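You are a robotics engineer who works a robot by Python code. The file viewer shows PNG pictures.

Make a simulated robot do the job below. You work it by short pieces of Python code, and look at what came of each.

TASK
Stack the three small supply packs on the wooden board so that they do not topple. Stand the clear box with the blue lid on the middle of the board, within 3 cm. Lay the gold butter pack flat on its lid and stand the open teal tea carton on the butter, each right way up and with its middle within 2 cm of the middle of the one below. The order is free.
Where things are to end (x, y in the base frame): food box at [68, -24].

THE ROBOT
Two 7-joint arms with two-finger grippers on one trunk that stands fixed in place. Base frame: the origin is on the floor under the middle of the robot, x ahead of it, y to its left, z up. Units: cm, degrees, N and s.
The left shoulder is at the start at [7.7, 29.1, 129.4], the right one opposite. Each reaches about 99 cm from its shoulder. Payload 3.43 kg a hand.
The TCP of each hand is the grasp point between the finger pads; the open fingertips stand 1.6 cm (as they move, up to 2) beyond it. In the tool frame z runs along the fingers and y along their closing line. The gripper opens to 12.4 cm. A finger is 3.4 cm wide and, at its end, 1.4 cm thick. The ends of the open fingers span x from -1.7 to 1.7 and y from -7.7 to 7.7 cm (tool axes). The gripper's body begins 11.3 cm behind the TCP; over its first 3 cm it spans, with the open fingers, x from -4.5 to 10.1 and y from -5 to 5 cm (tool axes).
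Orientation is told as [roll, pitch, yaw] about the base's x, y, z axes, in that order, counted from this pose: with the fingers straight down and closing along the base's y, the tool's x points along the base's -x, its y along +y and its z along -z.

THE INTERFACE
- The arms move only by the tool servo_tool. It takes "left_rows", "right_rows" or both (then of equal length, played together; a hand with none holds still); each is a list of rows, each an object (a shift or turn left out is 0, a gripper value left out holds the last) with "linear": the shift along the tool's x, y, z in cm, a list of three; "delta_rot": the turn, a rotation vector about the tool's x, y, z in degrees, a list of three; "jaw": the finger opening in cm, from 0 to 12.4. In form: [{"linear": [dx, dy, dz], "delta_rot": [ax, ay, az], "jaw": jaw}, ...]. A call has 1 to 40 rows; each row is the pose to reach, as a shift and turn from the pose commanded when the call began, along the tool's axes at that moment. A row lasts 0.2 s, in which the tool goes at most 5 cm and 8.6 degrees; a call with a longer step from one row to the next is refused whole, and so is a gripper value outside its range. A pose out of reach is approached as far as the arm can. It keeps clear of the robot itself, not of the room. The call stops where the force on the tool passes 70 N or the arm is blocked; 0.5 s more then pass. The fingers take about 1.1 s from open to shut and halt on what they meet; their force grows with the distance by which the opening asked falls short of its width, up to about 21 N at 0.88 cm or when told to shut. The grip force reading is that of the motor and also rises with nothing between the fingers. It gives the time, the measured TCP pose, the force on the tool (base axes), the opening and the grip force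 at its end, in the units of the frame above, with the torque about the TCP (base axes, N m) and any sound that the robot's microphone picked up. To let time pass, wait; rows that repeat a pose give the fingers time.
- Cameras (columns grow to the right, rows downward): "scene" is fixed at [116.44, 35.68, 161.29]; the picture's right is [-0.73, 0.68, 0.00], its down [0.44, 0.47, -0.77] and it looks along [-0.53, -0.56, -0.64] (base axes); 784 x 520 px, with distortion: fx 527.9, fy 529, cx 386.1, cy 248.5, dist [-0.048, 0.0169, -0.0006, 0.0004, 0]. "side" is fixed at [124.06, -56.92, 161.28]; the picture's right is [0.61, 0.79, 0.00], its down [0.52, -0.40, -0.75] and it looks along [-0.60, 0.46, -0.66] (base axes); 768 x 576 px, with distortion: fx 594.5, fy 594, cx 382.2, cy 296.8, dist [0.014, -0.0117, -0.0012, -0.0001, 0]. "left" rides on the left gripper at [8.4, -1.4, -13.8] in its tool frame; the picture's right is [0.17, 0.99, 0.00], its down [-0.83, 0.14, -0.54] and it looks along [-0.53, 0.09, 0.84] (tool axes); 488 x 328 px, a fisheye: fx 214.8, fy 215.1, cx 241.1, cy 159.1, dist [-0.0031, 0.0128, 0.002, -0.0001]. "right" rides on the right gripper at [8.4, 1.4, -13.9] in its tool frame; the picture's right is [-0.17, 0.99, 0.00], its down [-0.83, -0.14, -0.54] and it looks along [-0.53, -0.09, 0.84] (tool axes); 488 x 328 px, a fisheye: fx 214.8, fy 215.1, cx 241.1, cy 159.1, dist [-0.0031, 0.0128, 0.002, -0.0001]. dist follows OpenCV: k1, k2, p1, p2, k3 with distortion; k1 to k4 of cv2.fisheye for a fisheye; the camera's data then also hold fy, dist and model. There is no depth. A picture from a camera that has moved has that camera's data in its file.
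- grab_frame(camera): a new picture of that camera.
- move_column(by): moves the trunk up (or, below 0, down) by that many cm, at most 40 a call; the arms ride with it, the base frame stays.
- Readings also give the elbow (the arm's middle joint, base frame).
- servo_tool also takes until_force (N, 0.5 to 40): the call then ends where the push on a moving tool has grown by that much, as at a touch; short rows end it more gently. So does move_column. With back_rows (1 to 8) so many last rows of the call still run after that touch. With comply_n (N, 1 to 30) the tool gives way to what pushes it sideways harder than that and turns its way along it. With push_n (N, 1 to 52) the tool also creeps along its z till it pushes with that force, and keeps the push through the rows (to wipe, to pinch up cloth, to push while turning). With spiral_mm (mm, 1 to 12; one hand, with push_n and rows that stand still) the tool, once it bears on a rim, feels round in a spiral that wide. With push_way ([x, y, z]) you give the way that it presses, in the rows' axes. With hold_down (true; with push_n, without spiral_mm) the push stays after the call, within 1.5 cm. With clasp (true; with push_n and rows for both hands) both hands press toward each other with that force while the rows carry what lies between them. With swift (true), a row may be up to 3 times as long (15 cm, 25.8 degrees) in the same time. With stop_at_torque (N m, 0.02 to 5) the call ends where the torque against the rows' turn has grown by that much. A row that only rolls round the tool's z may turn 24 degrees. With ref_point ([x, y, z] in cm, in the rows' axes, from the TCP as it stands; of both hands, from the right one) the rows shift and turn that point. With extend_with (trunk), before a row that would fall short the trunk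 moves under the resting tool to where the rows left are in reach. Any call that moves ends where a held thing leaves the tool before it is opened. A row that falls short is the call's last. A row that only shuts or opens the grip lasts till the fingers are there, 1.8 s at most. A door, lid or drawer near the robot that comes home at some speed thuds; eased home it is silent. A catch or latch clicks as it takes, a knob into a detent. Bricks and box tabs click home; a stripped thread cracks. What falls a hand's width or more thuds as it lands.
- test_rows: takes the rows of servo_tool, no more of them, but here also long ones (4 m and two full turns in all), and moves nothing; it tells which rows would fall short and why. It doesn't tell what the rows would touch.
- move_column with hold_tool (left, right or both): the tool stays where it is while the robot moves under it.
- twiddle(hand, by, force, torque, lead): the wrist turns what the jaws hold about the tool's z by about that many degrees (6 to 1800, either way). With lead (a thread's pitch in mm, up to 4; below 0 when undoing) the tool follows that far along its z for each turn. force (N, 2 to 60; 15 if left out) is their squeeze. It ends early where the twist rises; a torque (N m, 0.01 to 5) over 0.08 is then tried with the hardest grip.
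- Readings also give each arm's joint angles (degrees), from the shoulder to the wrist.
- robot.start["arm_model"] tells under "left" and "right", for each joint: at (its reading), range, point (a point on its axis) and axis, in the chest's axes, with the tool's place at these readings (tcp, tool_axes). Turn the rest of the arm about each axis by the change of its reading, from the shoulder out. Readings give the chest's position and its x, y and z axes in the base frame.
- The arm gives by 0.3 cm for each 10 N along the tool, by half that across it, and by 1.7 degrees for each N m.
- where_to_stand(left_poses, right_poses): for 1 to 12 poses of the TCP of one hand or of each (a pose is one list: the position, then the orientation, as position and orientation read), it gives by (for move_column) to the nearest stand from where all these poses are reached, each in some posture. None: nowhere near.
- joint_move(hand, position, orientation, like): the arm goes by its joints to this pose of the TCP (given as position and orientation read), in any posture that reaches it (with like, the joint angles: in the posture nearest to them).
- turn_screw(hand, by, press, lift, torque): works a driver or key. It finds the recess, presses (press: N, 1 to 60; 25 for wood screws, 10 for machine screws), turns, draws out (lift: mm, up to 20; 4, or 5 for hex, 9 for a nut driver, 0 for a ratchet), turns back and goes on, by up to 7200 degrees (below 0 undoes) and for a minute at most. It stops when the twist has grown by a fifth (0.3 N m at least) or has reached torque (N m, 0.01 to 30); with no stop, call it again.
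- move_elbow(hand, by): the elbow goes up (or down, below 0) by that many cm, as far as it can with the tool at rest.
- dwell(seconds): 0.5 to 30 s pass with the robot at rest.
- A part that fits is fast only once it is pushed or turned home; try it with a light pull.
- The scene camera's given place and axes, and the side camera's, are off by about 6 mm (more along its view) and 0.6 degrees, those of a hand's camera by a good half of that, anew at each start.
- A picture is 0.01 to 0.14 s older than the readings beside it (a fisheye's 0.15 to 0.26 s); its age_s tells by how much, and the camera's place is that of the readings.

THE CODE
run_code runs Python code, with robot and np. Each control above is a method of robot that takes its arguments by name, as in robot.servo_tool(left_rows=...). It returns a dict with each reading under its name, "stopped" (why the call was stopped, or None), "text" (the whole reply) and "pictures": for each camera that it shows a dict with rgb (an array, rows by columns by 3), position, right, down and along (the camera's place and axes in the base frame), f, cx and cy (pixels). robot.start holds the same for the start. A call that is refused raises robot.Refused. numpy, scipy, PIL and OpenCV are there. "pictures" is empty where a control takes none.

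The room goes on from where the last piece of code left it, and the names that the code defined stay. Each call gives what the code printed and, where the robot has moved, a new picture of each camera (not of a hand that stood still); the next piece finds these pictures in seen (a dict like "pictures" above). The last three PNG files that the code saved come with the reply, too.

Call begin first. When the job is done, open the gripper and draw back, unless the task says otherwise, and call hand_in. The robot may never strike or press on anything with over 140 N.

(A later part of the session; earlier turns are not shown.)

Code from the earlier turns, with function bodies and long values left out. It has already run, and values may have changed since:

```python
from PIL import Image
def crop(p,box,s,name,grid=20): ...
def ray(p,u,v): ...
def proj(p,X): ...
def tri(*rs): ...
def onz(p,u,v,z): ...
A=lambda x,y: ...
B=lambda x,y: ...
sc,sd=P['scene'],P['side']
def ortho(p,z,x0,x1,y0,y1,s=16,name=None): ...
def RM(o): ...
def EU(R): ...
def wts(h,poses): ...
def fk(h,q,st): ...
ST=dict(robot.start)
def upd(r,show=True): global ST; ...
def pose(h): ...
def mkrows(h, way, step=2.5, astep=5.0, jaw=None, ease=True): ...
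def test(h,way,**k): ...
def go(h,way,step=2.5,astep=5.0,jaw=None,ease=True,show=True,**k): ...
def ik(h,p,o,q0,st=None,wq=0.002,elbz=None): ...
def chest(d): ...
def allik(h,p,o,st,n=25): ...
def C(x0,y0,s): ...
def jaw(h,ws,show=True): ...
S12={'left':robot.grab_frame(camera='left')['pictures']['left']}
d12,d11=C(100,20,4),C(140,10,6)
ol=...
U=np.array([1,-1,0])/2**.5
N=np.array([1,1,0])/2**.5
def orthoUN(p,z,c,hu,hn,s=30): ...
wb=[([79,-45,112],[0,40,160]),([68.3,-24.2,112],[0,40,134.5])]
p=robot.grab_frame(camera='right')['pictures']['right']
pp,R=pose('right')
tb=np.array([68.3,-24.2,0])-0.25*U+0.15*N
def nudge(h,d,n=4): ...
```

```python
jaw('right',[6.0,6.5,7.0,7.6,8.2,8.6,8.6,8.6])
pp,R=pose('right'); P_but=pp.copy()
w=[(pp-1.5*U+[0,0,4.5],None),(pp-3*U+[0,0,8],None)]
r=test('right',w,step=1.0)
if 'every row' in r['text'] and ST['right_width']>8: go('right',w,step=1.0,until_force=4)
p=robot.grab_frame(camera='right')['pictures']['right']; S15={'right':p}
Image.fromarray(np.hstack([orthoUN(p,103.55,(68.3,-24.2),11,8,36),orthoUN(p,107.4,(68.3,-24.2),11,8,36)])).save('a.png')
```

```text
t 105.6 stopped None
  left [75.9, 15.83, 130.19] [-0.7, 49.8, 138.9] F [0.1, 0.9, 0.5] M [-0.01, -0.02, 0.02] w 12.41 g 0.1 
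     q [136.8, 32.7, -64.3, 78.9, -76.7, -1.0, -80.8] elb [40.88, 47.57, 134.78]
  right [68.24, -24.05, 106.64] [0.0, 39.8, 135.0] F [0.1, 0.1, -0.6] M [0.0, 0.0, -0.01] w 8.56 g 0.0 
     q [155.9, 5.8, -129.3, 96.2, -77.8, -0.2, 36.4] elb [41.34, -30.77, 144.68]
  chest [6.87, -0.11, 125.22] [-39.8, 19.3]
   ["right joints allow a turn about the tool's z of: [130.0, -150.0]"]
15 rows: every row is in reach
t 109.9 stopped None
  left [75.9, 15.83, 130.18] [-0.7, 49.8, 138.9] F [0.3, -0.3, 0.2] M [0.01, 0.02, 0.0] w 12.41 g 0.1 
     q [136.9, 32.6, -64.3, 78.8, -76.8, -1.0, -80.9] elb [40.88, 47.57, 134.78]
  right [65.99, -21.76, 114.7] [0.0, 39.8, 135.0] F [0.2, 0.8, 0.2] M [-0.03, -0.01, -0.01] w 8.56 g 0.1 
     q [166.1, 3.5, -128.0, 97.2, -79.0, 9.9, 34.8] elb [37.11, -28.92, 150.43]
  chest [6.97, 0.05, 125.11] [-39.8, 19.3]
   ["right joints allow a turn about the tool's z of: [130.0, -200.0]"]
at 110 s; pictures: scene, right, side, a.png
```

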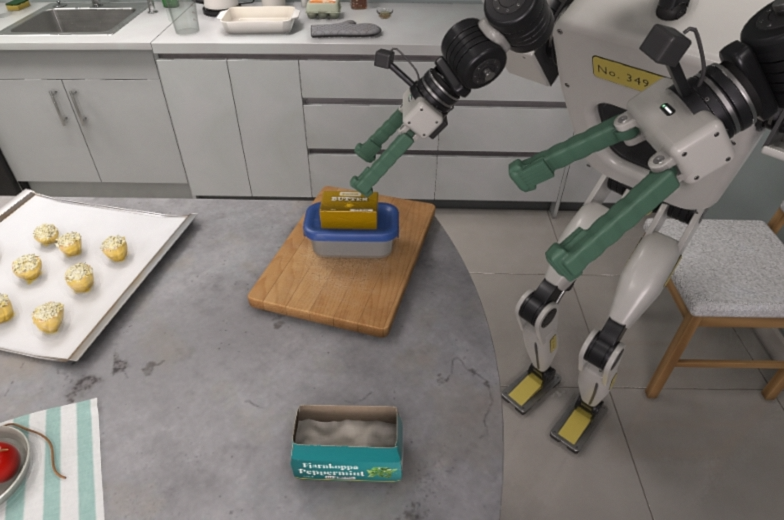

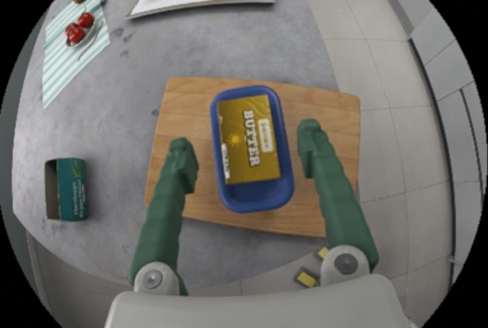

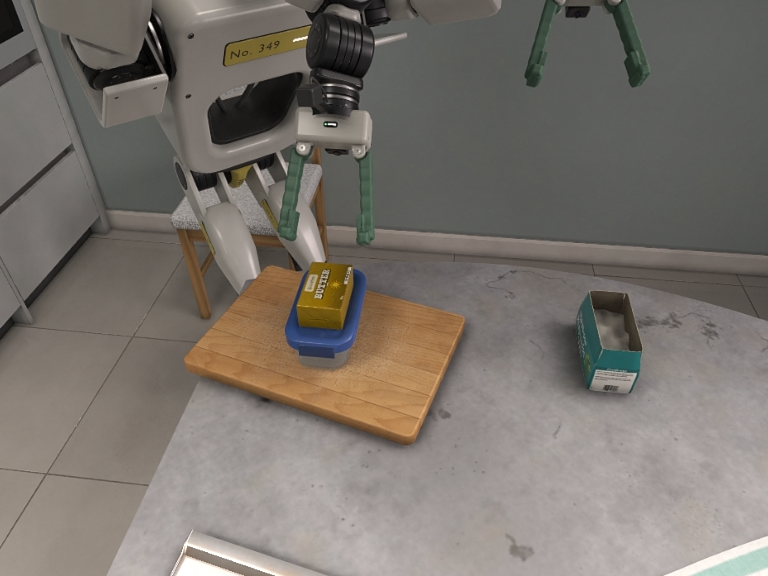

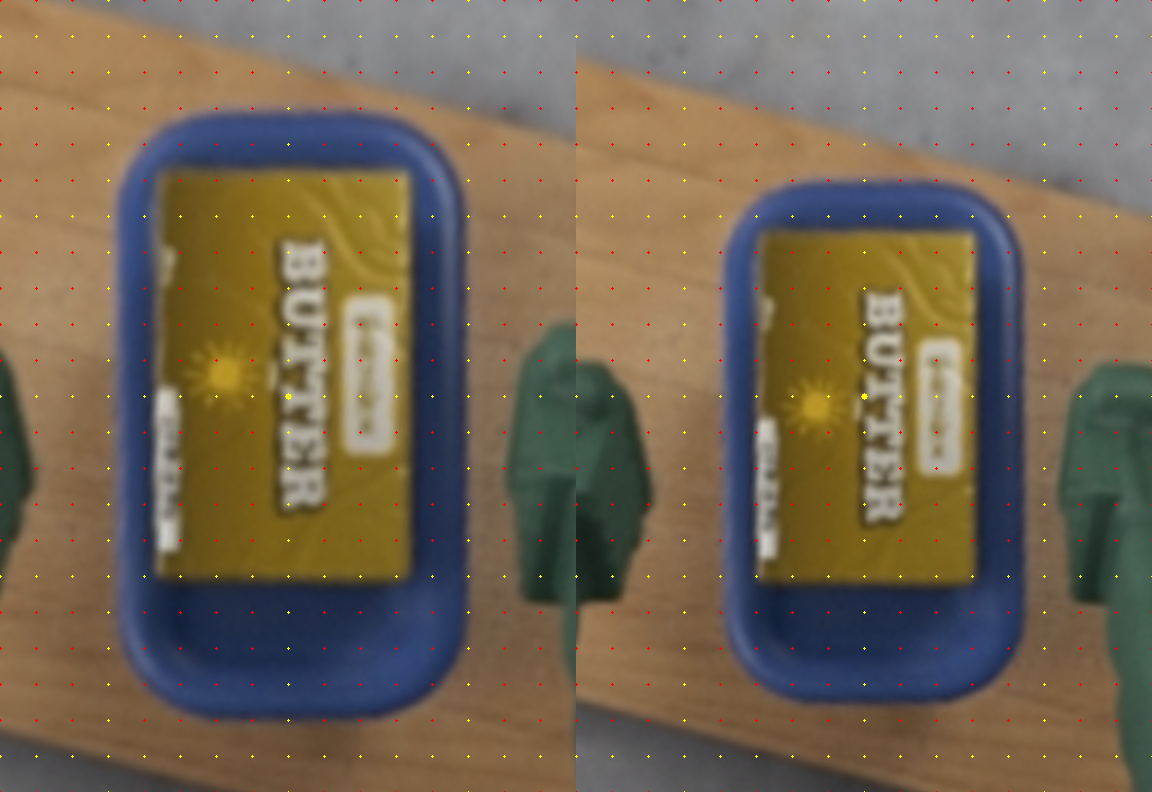

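```python
print('counter foot',onz(sc,300,197,0).round(0),onz(sc,540,207,0).round(0),'table edge',onz(sc,200,198,95).round(0),onz(sc,20,196,95).round(0))
w=[([66,-30,120],[0,45,145]),([62,-58,126],[0,70,180])]
r=test('right',w)
if 'every row' in r['text']: go('right',w)
```

```text
counter foot [ -11. -168.    0.] [-98. -74.   0.] table edge [ 80. -63.  95.] [110. -93.  95.]
22 rows: every row is in reach
t 114.8 stopped None
  left [75.9, 15.84, 130.14] [-0.7, 49.8, 138.9] F [0.6, -0.1, 0.7] M [-0.04, -0.03, 0.01] w 12.41 g 0.0 
     q [135.6, 32.9, -64.5, 79.5, -76.1, -1.4, -80.8] elb [41.19, 47.66, 135.21]
  right [62.34, -58.03, 125.78] [0.3, 70.2, -179.5] F [0.2, 0.7, -0.8] M [0.02, 0.0, -0.01] w 8.56 g 0.0 
     q [158.5, 94.7, -99.3, 117.1, -50.9, -15.0, -73.4] elb [8.83, -67.48, 124.33]
  chest [6.78, 0.08, 125.89] [-39.8, 19.3]
   ["right joints allow a turn about the tool's z of: [240.0, -100.0]"]
at 115 s; pictures: scene, right, side
```

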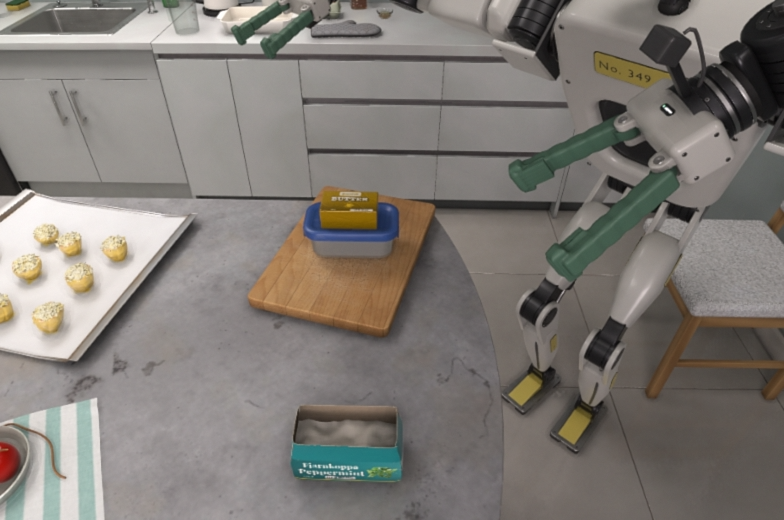

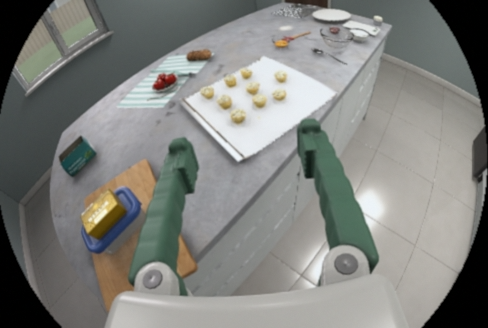

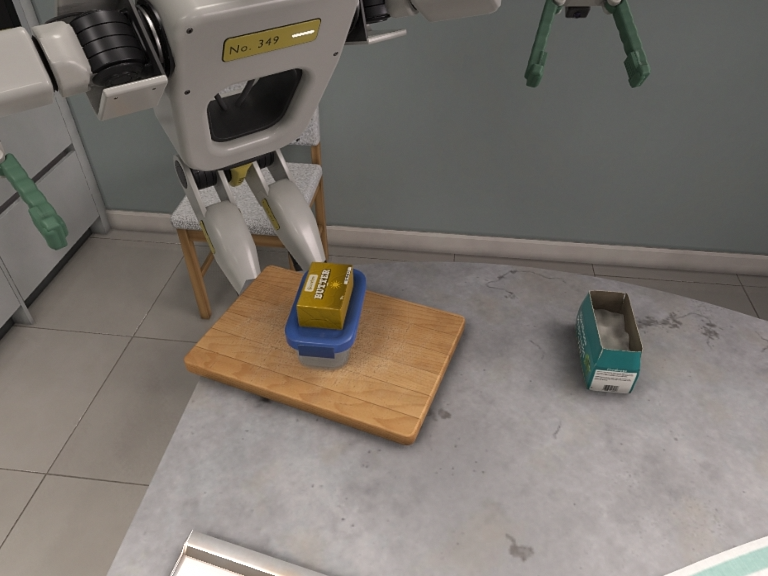

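```python
w=[([62,-68,133],[0,85,180])]
r=test('right',w)
if 'every row' in r['text']: go('right',w,show=False)
upd(robot.move_elbow(hand='right',by=-10),False)
upd(robot.move_column(by=-15))
```

```text
8 rows: every row is in reach
t 120.2 stopped None
  left [75.97, 15.93, 115.2] [-0.7, 49.7, 138.9] F [-1.0, 0.2, -0.8] M [-0.02, -0.02, 0.03] w 12.41 g 0.1 
     q [137.8, 33.4, -55.2, 85.7, -82.5, -6.1, -78.0] elb [43.96, 48.25, 118.14]
  right [61.82, -68.02, 118.33] [-0.9, 85.0, 179.2] F [0.1, 0.5, 0.0] M [0.01, -0.01, -0.02] w 8.56 g 0.0 
     q [96.0, 111.9, -52.0, 109.3, -8.9, 0.6, -76.6] elb [2.27, -65.6, 118.49]
  chest [9.47, -0.03, 111.78] [-25.5, 33.6]
at 120 s; pictures: scene, right, left, side
```

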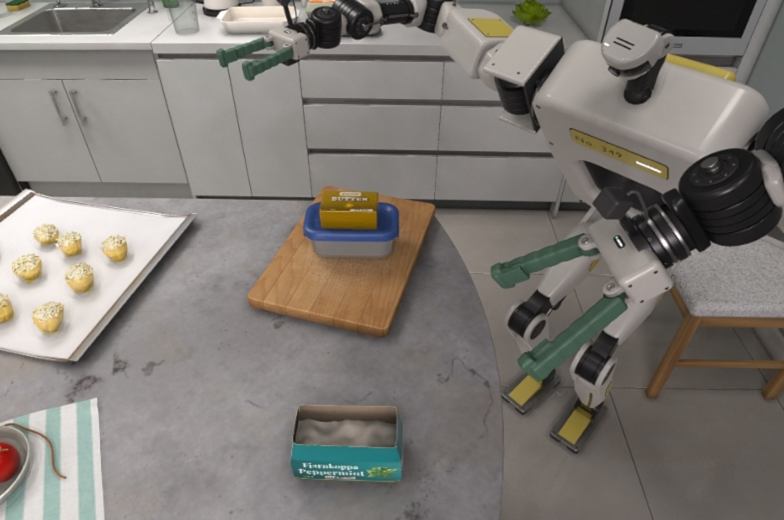

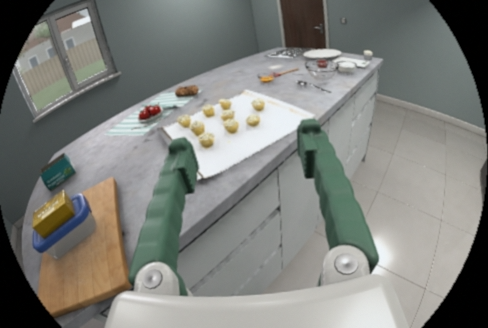

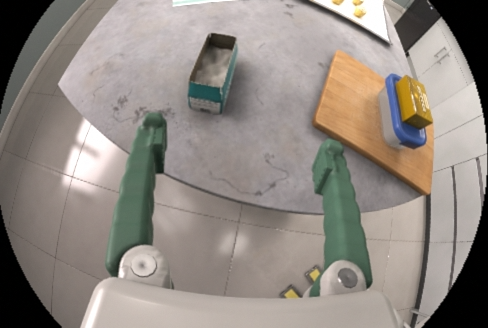

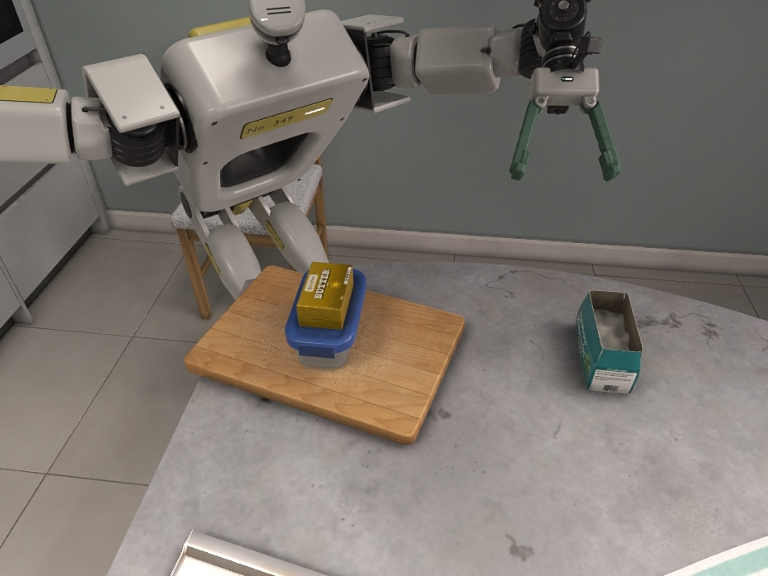

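```python
w=[([88,13.9,109],[0,54,135])]
r=test('left',w)
if 'every row' in r['text']:
    go('left',w,step=2,jaw=11)
    S16={'left':robot.grab_frame(camera='left')['pictures']['left']}
    upd(robot.move_column(by=-10,hold_tool='left'))
for pi in (52,55,58):
    test('left',[([93,8.9,106.5],[0,pi,135]),([95.3,6.6,103],None),([95.3,6.6,98.6],None),([95.3,6.6,103],None),([90,6.6,108],None)],ease=False)
```

```text
9 rows: every row is in reach
t 122.7 stopped None
  left [87.92, 13.9, 109.03] [0.0, 53.9, 135.2] F [0.4, -0.6, -0.4] M [0.02, 0.0, 0.02] w 11.01 g 0.1 
     q [135.9, 26.2, -68.8, 60.2, -62.0, 3.1, -99.2] elb [46.39, 43.46, 117.05]
  right [62.0, -68.09, 118.11] [-1.3, 85.0, 178.9] F [-0.2, 0.5, 0.1] M [0.02, -0.02, 0.02] w 8.56 g 0.1 
     q [95.7, 111.8, -52.2, 109.3, -8.5, 0.5, -76.7] elb [1.98, -65.79, 118.56]
  chest [9.6, 0.12, 111.94] [-25.5, 33.6]
   ["left joints allow a turn about the tool's z of: [120.0, -290.0]"]
t 124.9 stopped None
  left [87.97, 14.01, 109.25] [-0.1, 53.9, 135.3] F [-0.4, 0.5, -0.1] M [0.01, 0.0, -0.03] w 11.01 g 0.0 
     q [151.1, 23.6, -66.2, 55.0, -71.7, 5.2, -97.4] elb [47.99, 41.78, 112.59]
  right [61.99, -67.89, 108.17] [-1.7, 84.6, 178.5] F [-0.4, 0.4, -0.6] M [-0.03, -0.02, 0.02] w 8.56 g 0.0 
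     q [85.1, 123.2, -50.6, 112.1, 7.4, 2.2, -69.1] elb [2.67, -62.59, 115.22]
  chest [12.43, -0.04, 101.34] [-15.5, 43.6]
13 rows: every row is in reach
13 rows: every row is in reach
13 rows: every row is in reach
at 125 s; pictures: scene, right, left, side
```

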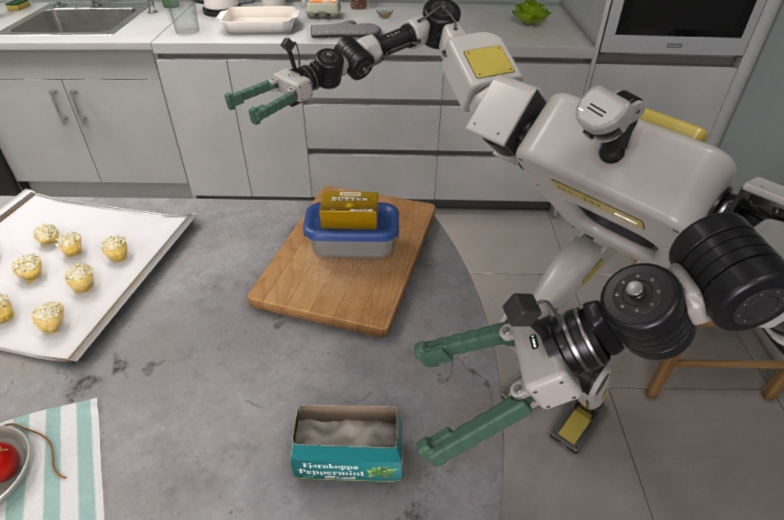

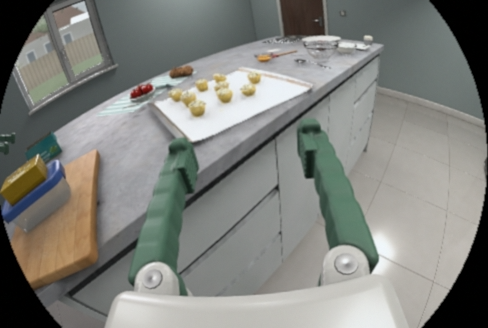

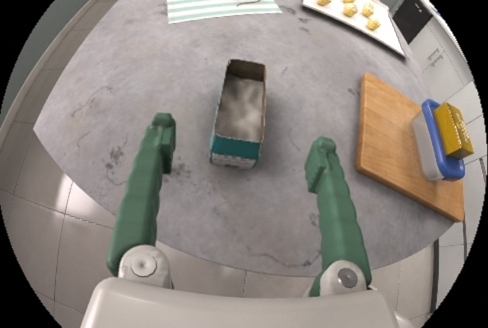

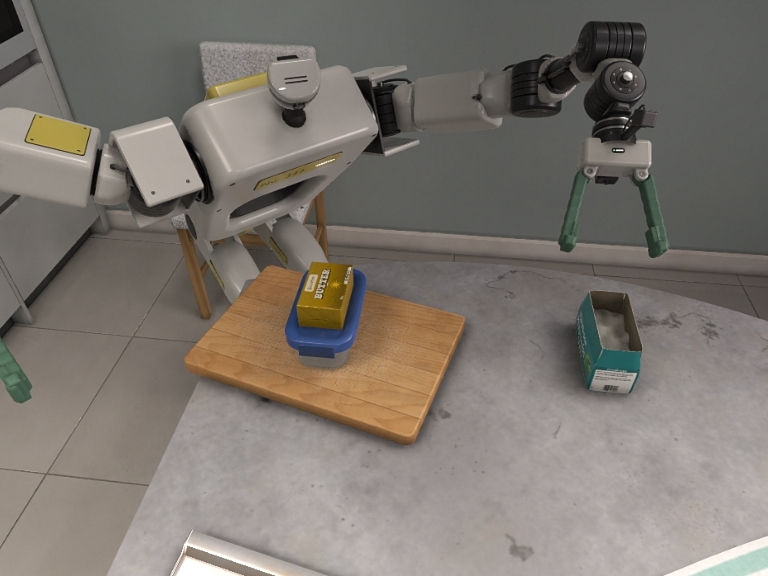

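```python
S17=dict(seen)
go('left',[([93.3,8.6,106.8],[0,54,135])],step=1.2)
S18={'left':robot.grab_frame(camera='left')['pictures']['left']}
crop(S17['left'],(185,50,305,180),7,'a.png',10)
crop(S18['left'],(180,70,310,240),6,'b.png',10)
```

```text
t 127.3 stopped None
  left [93.32, 8.51, 106.56] [0.2, 54.2, 134.9] F [-0.6, 0.4, 0.5] M [-0.01, 0.01, -0.03] w 11.01 g 0.0 
     q [152.4, 10.0, -73.4, 32.0, -65.4, 11.8, -105.9] elb [50.03, 32.72, 113.93]
  right [61.95, -67.91, 108.14] [-1.6, 84.6, 178.6] F [-0.6, -0.3, 0.1] M [0.0, -0.03, 0.0] w 8.56 g 0.0 
     q [85.2, 123.2, -50.7, 112.0, 7.4, 2.2, -69.1] elb [2.67, -62.59, 115.22]
  chest [12.41, -0.03, 101.34] [-15.5, 43.6]
   ["left joints allow a turn about the tool's z of: [120.0, -340.0]"]
at 127 s; pictures: scene, left, side, a.png, b.png
```

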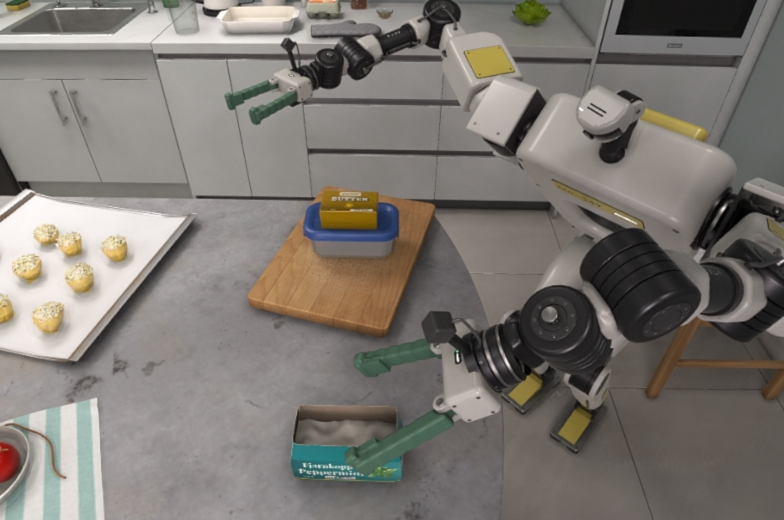

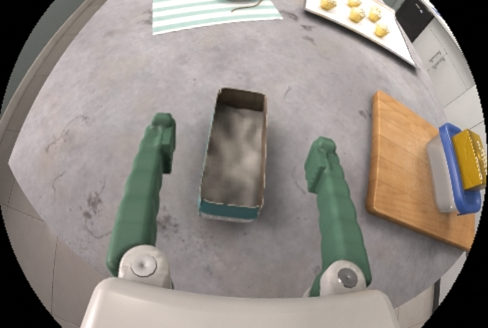

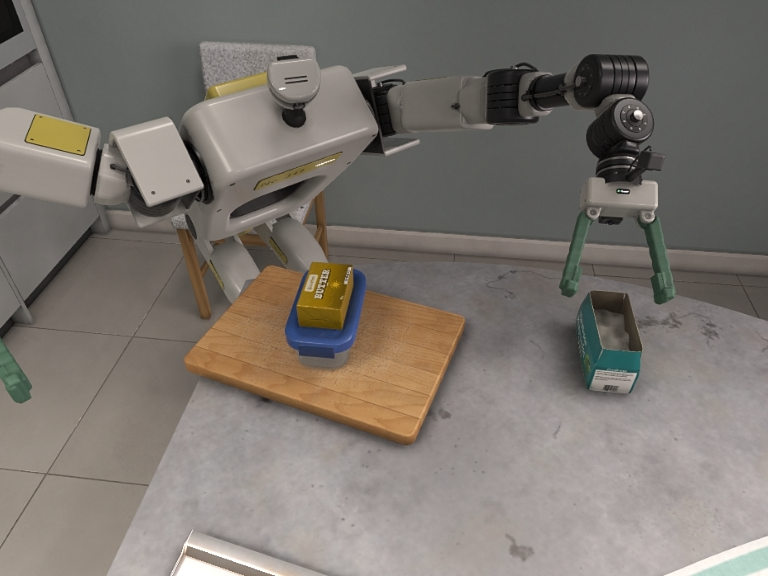

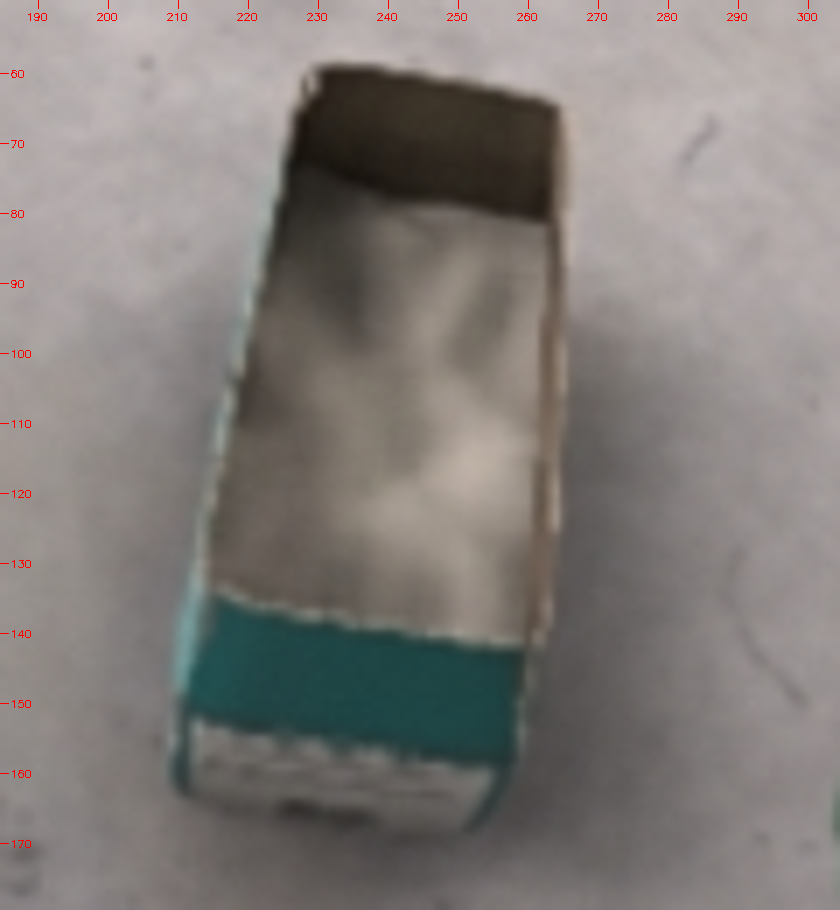

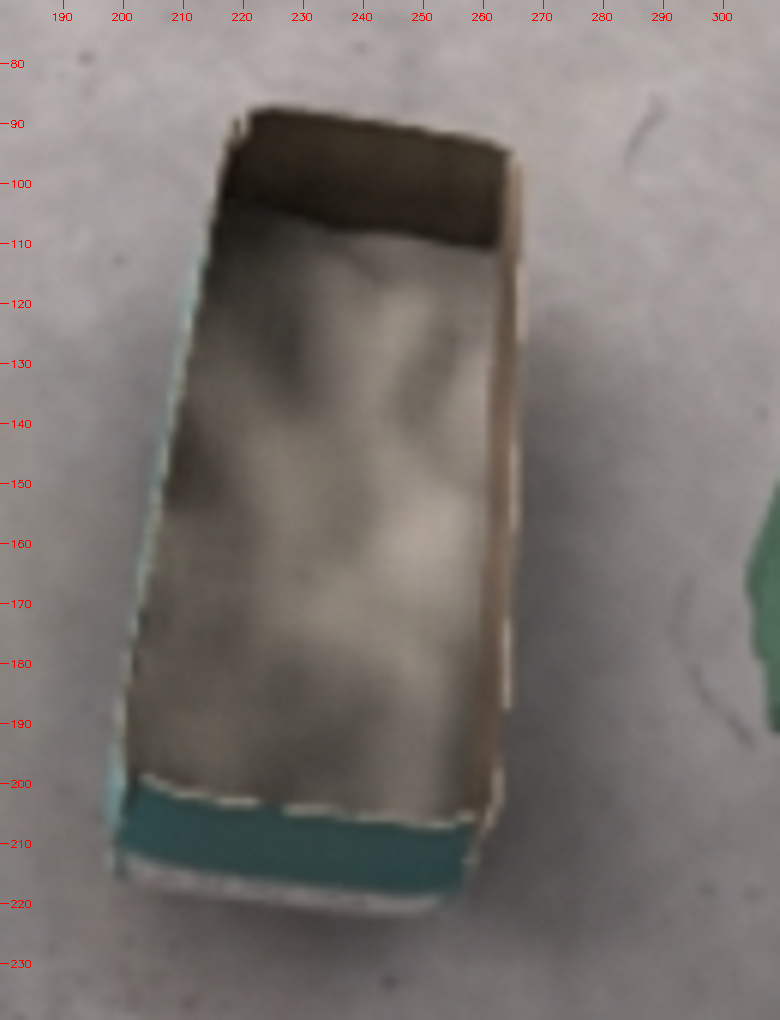

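```python
e17,e18=C(185,50,7),C(180,70,6)
ot={'tea1':((562,105),(516,153)),'tea2':((542,648),(492,825)),'tea3':((205,585),(128,772)),'tea4':((308,66),(240,108))}
pts=[]
for k,(a,b) in ot.items():
    t=tri(ray(S17['left'],*e17(*a)),ray(S18['left'],*e18(*b)),ray(S12['left'],*d12(*ol[k][0]))); print(k,t); pts.append(t[0])
print(np.mean(pts,0))
Image.fromarray(np.hstack([orthoUN(S18['left'],102.9,(95.3,6.6),11,8,36),orthoUN(S17['left'],102.9,(95.3,6.6),11,8,36)])).save('a.png')
crop(sd,(560,275,660,405),7,'b.png',10)
```

```text
tea1 (array([ 98.02,   0.54, 103.19]), [0.07, 0.04, 0.05])
tea2 (array([ 89.24,   8.94, 103.04]), [0.1, 0.07, 0.12])
tea3 (array([ 93.14,  12.61, 102.99]), [0.13, 0.05, 0.12])
tea4 (array([101.77,   4.03, 102.96]), [0.05, 0.05, 0.02])
[ 95.5425   6.53   103.045 ]
at 127 s; pictures: a.png, b.png
```

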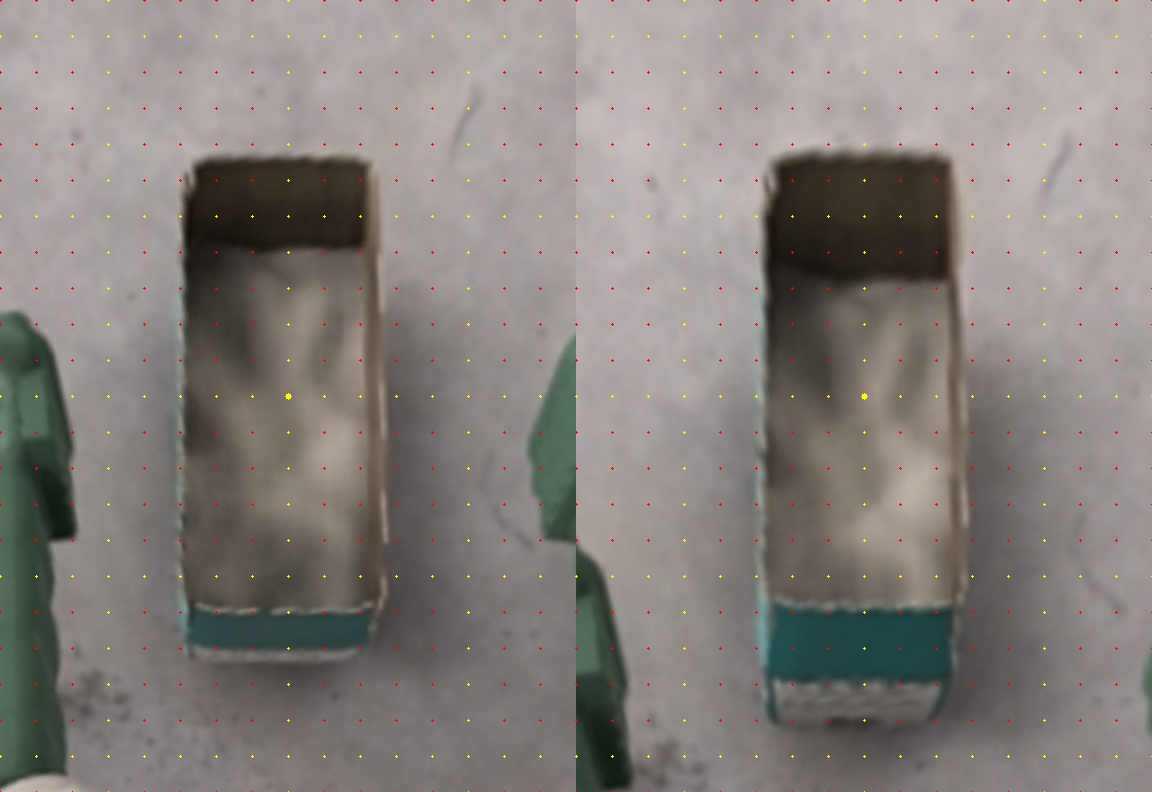

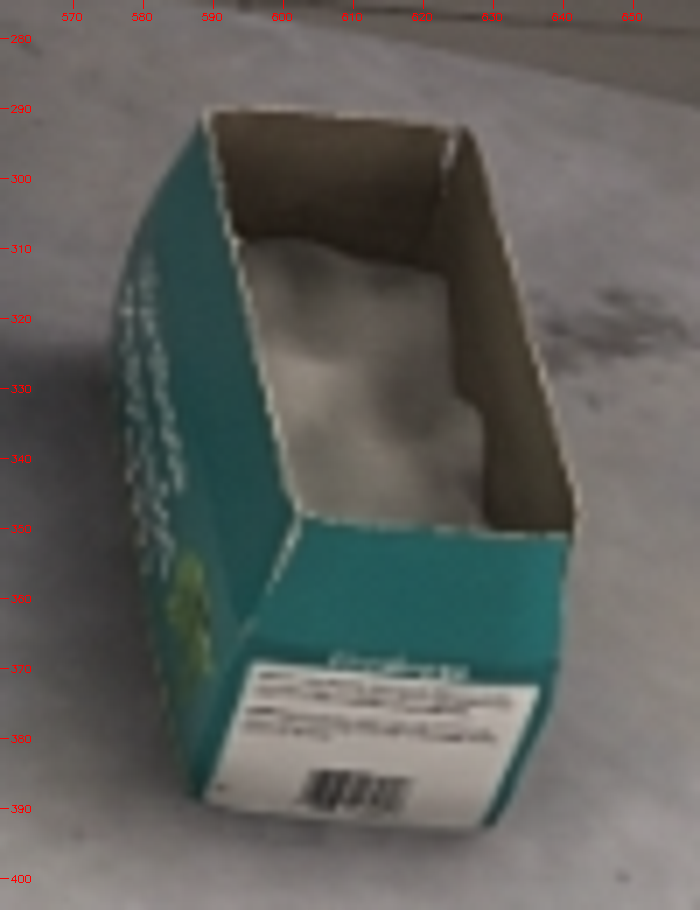

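```python
w=[([95.55,6.5,103.5],[0,54,135.2]),([95.55,6.5,98.8],None)]
r=test('left',w,step=0.8)
if 'every row' in r['text']: go('left',w,step=0.8,until_force=3)
```

```text
18 rows: every row is in reach
t 131.8 stopped None
  left [95.49, 6.45, 98.87] [-0.7, 54.3, 134.7] F [0.1, 0.3, 0.1] M [0.0, 0.02, -0.05] w 11.01 g 0.1 
     q [144.7, 9.8, -73.4, 35.7, -58.4, 7.8, -105.9] elb [51.41, 32.44, 109.04]
  right [61.94, -67.92, 108.13] [-1.7, 84.6, 178.5] F [-0.1, 0.4, -1.3] M [-0.03, 0.02, 0.01] w 8.56 g 0.0 
     q [85.2, 123.2, -50.7, 112.0, 7.4, 2.2, -69.1] elb [2.67, -62.59, 115.22]
  chest [12.4, -0.04, 101.34] [-15.5, 43.6]
   ["left joints allow a turn about the tool's z of: [130.0, -350.0]"]
at 132 s; pictures: scene, left, side
```

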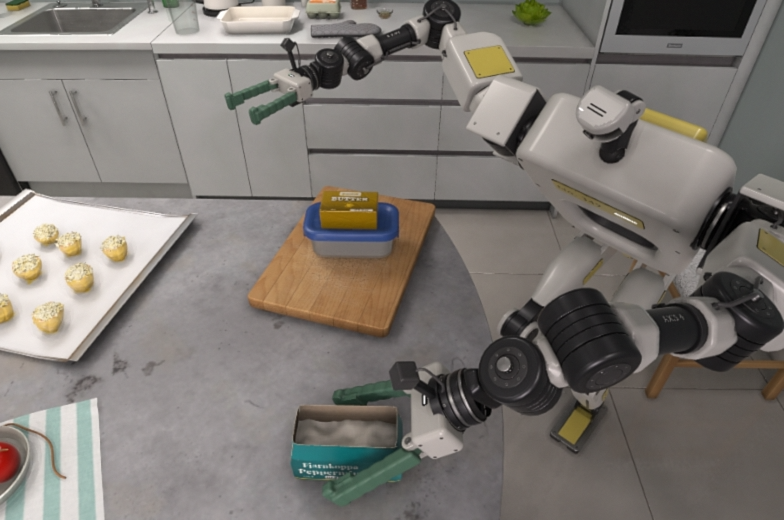

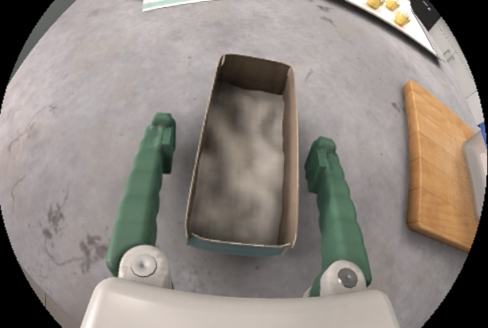

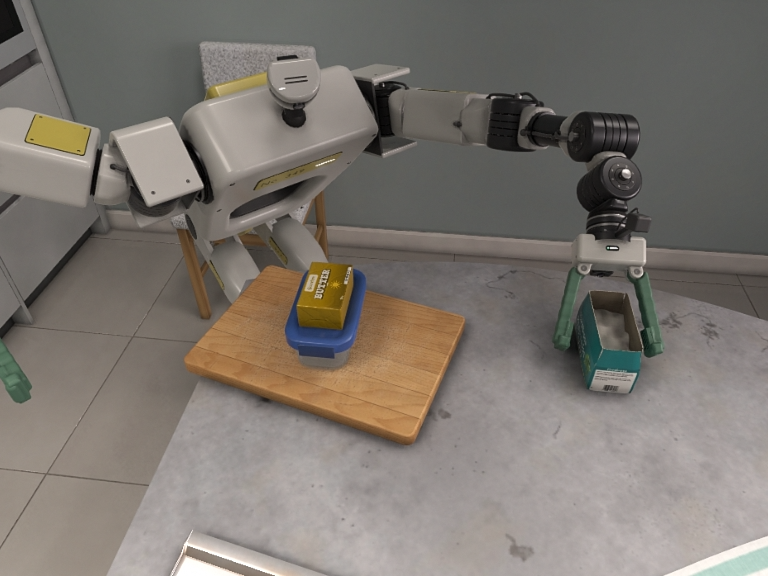

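```python
jaw('left',[9.5,8.4,7.6,7.6],False); print(ST['left_width'],ST['left_grip_force'])
wc=7.6
while ST['left_grip_force']<6.5 and wc>5.4:
    wc-=0.35
    jaw('left',[wc]*3,False); print(round(wc,2),ST['left_width'],ST['left_grip_force'],ST['left_contact_force'])
G_tea=pose('left'); print(ST['left_position'],ST['left_orientation'])
S19={'left':robot.grab_frame(camera='left')['pictures']['left']}
Image.fromarray(orthoUN(S19['left'],103.0,G_tea[0],11,8,36)).save('a.png')
```

```text
7.63 0.1
7.25 7.28 0.1 [-0.1, -0.1, -0.7]
6.9 6.87 0.1 [0.4, 1.1, -0.4]
6.55 6.59 1.7 [-0.5, 0.1, 0.3]
6.2 6.55 6.0 [-0.5, 0.0, 0.5]
5.85 6.51 11.7 [-0.4, 0.0, 0.1]
[95.56, 6.51, 98.78] [-0.6, 53.7, 134.9]
at 138 s; pictures: scene, left, side, a.png
```

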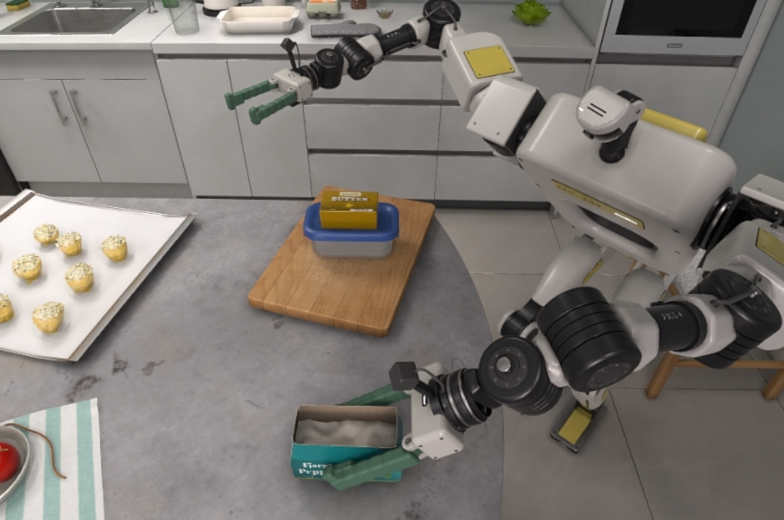

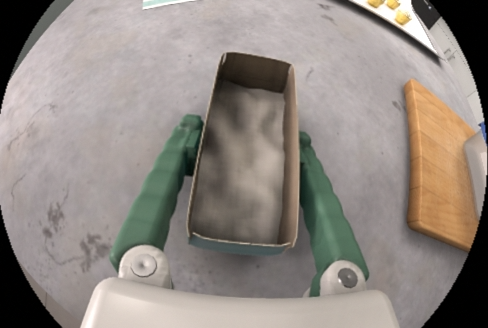

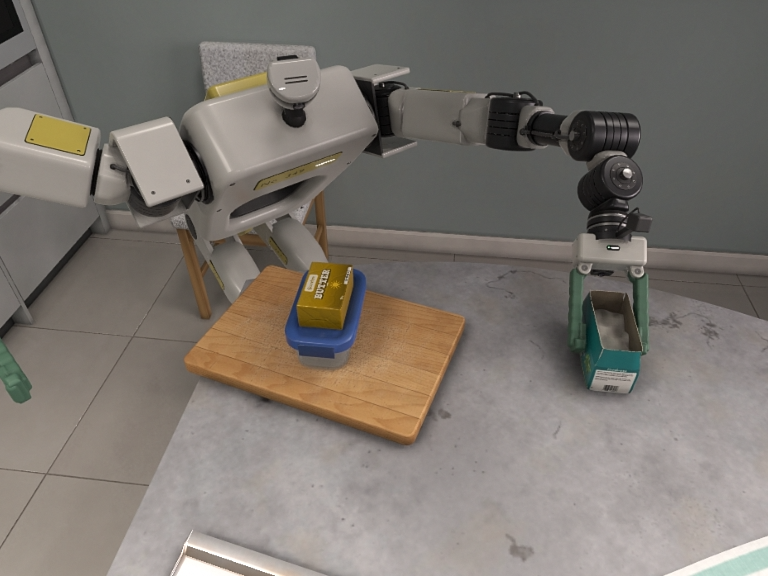

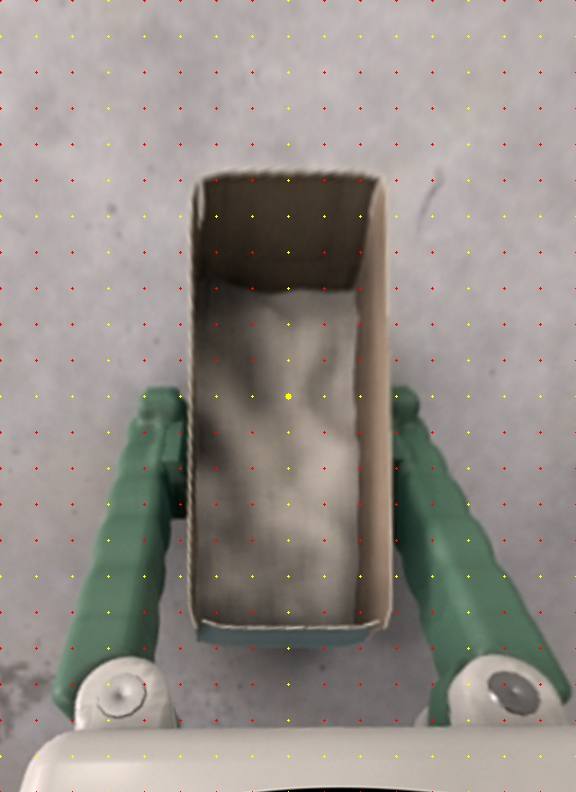

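```python
w=[(G_tea[0]+[-0.3,0,3],None),([86,6.5,108],None)]
r=test('left',w,step=1.0)
if 'every row' in r['text']: go('left',w,step=1.0)
upd(robot.dwell(seconds=0.6),False); print(ST['left_contact_force'],ST['left_moment'])
p=robot.grab_frame(camera='left')['pictures']['left']
Image.fromarray(np.hstack([S19['left']['rgb'][30:290,110:380],p['rgb'][30:290,110:380]])).resize((1080,520),Image.BICUBIC).save('a.png')
```

```text
22 rows: every row is in reach
t 143.1 stopped None
  left [86.05, 6.61, 108.1] [-0.1, 54.0, 135.3] F [0.2, 1.0, -1.6] M [-0.03, -0.01, -0.03] w 6.51 g 11.4 
     q [147.3, 19.3, -61.4, 62.0, -71.8, -3.3, -90.5] elb [49.59, 39.16, 111.25]
  right [61.97, -67.91, 108.12] [-1.7, 84.6, 178.5] F [0.4, -0.3, 0.5] M [-0.02, -0.03, 0.03] w 8.56 g 0.0 
     q [84.0, 123.5, -50.9, 112.1, 8.6, 2.0, -69.0] elb [2.68, -62.48, 115.81]
  chest [12.39, -0.03, 101.73] [-15.5, 43.6]
   ["left joints allow a turn about the tool's z of: [100.0, -270.0]"]
[-0.4, -0.4, -1.3] [-0.01, -0.03, 0.01]
at 144 s; pictures: scene, left, side, a.png
```

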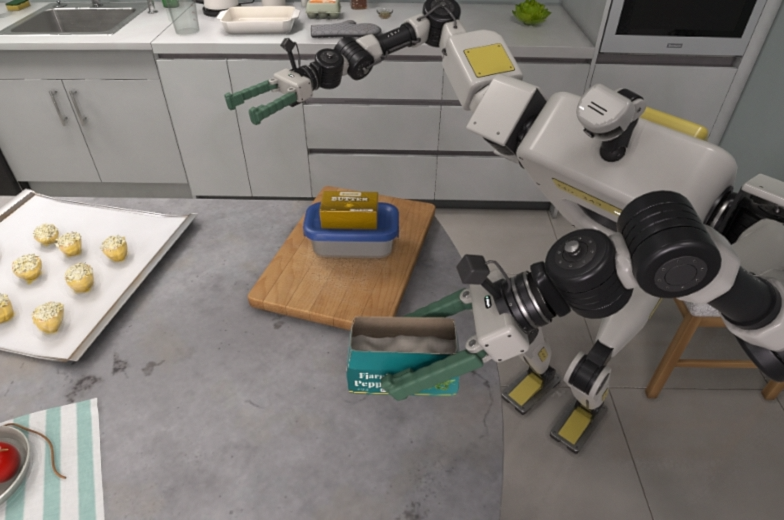

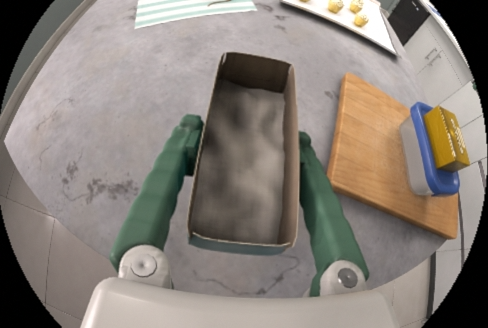

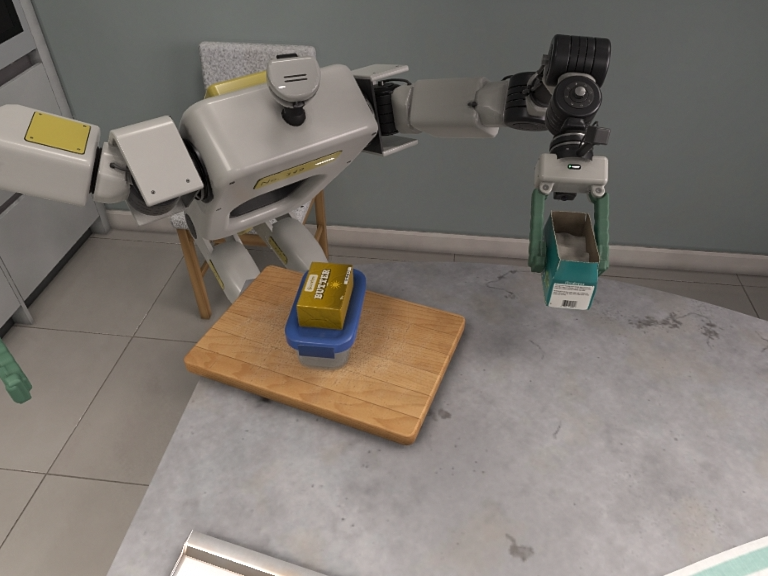

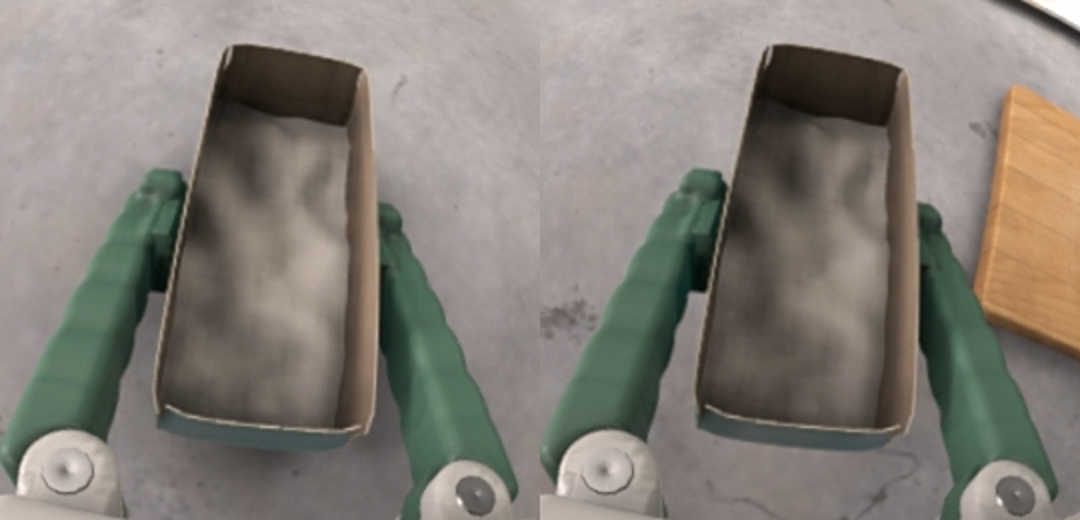

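```python
upd(robot.move_column(by=16,hold_tool='left'))
oT=[-0.6,53.7,134.9]
tt=np.array([68.3,-24.2,0])-0.15*U
wt=[([82,2,116],oT),(tt+[0,0,116],oT)]
r=test('left',wt+[(tt+[0,0,110.3],oT),(tt-6*U+[0,0,119],oT)],ease=False)
```

```text
t 146.7 stopped None
  left [86.07, 6.59, 107.9] [0.0, 54.0, 135.3] F [0.2, 0.8, -0.6] M [-0.01, -0.01, 0.02] w 6.51 g 11.7 
     q [124.3, 22.2, -66.5, 66.5, -56.8, -6.7, -96.9] elb [46.63, 40.91, 117.4]
  right [61.9, -68.04, 124.01] [-2.0, 84.6, 178.3] F [-0.2, 0.0, -1.1] M [-0.01, 0.0, 0.0] w 8.56 g 0.1 
     q [69.7, 118.3, -43.2, 107.8, 6.3, 0.4, -69.5] elb [2.54, -64.14, 131.22]
  chest [8.28, 0.06, 117.58] [-32.0, 27.1]
25 rows: every row is in reach
at 147 s; pictures: scene, right, side
```

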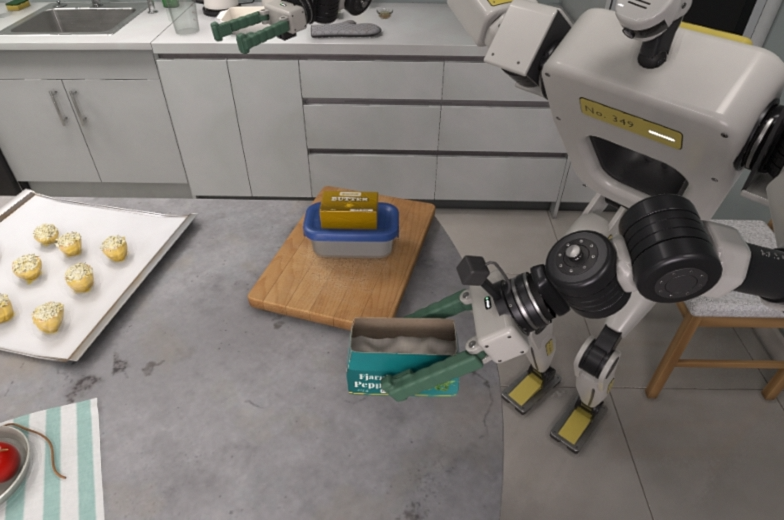

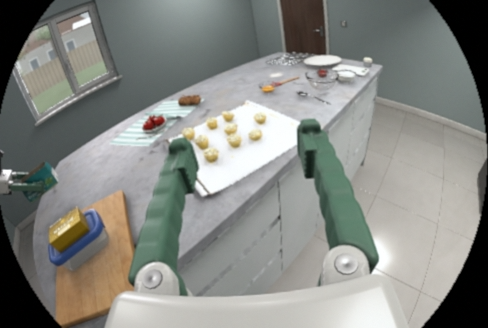

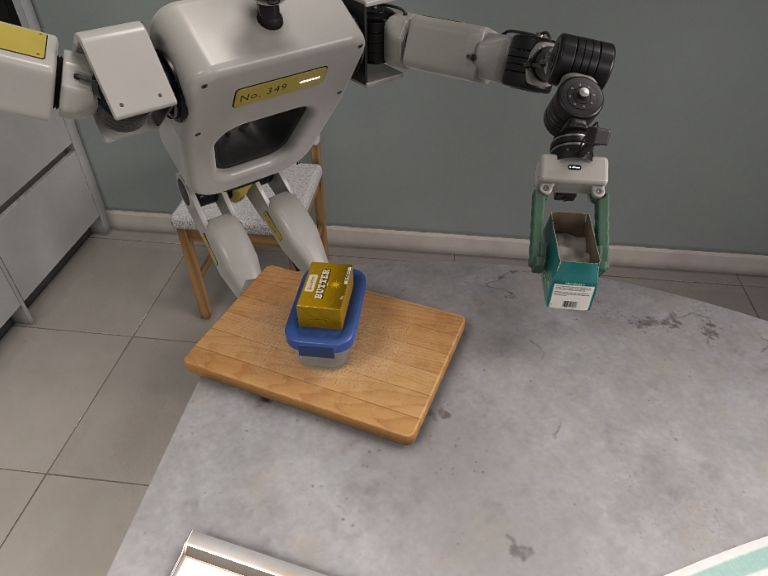

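```python
go('left',[([82,2,116],oT),(tt+9*N+[0,0,116],oT)],step=1.5,show=False)
p=robot.grab_frame(camera='left')['pictures']['left']
Image.fromarray(orthoUN(p,107.4,(68.3,-24.2),11,8,36)).save('a.png')
go('left',[(tt+[0,0,115.5],oT)],step=1.2)
```

```text
t 155.2 stopped None
  left [68.13, -24.06, 115.49] [-0.8, 53.7, 134.8] F [0.2, 0.8, -1.4] M [-0.03, -0.01, 0.0] w 6.51 g 11.5 
     q [135.5, -9.1, -67.7, 70.9, -66.9, -26.7, -63.6] elb [46.55, 20.09, 124.95]
  right [61.87, -68.08, 124.05] [-1.9, 84.6, 178.2] F [-1.0, -0.3, 0.4] M [0.01, -0.01, -0.02] w 8.56 g 0.0 
     q [69.7, 118.3, -43.2, 107.8, 6.3, 0.3, -69.4] elb [2.72, -63.92, 131.49]
  chest [8.27, 0.04, 117.58] [-32.0, 27.1]
   ["left joints allow a turn about the tool's z of: [130.0, 0.0]"]
at 155 s; pictures: scene, left, side, a.png
```

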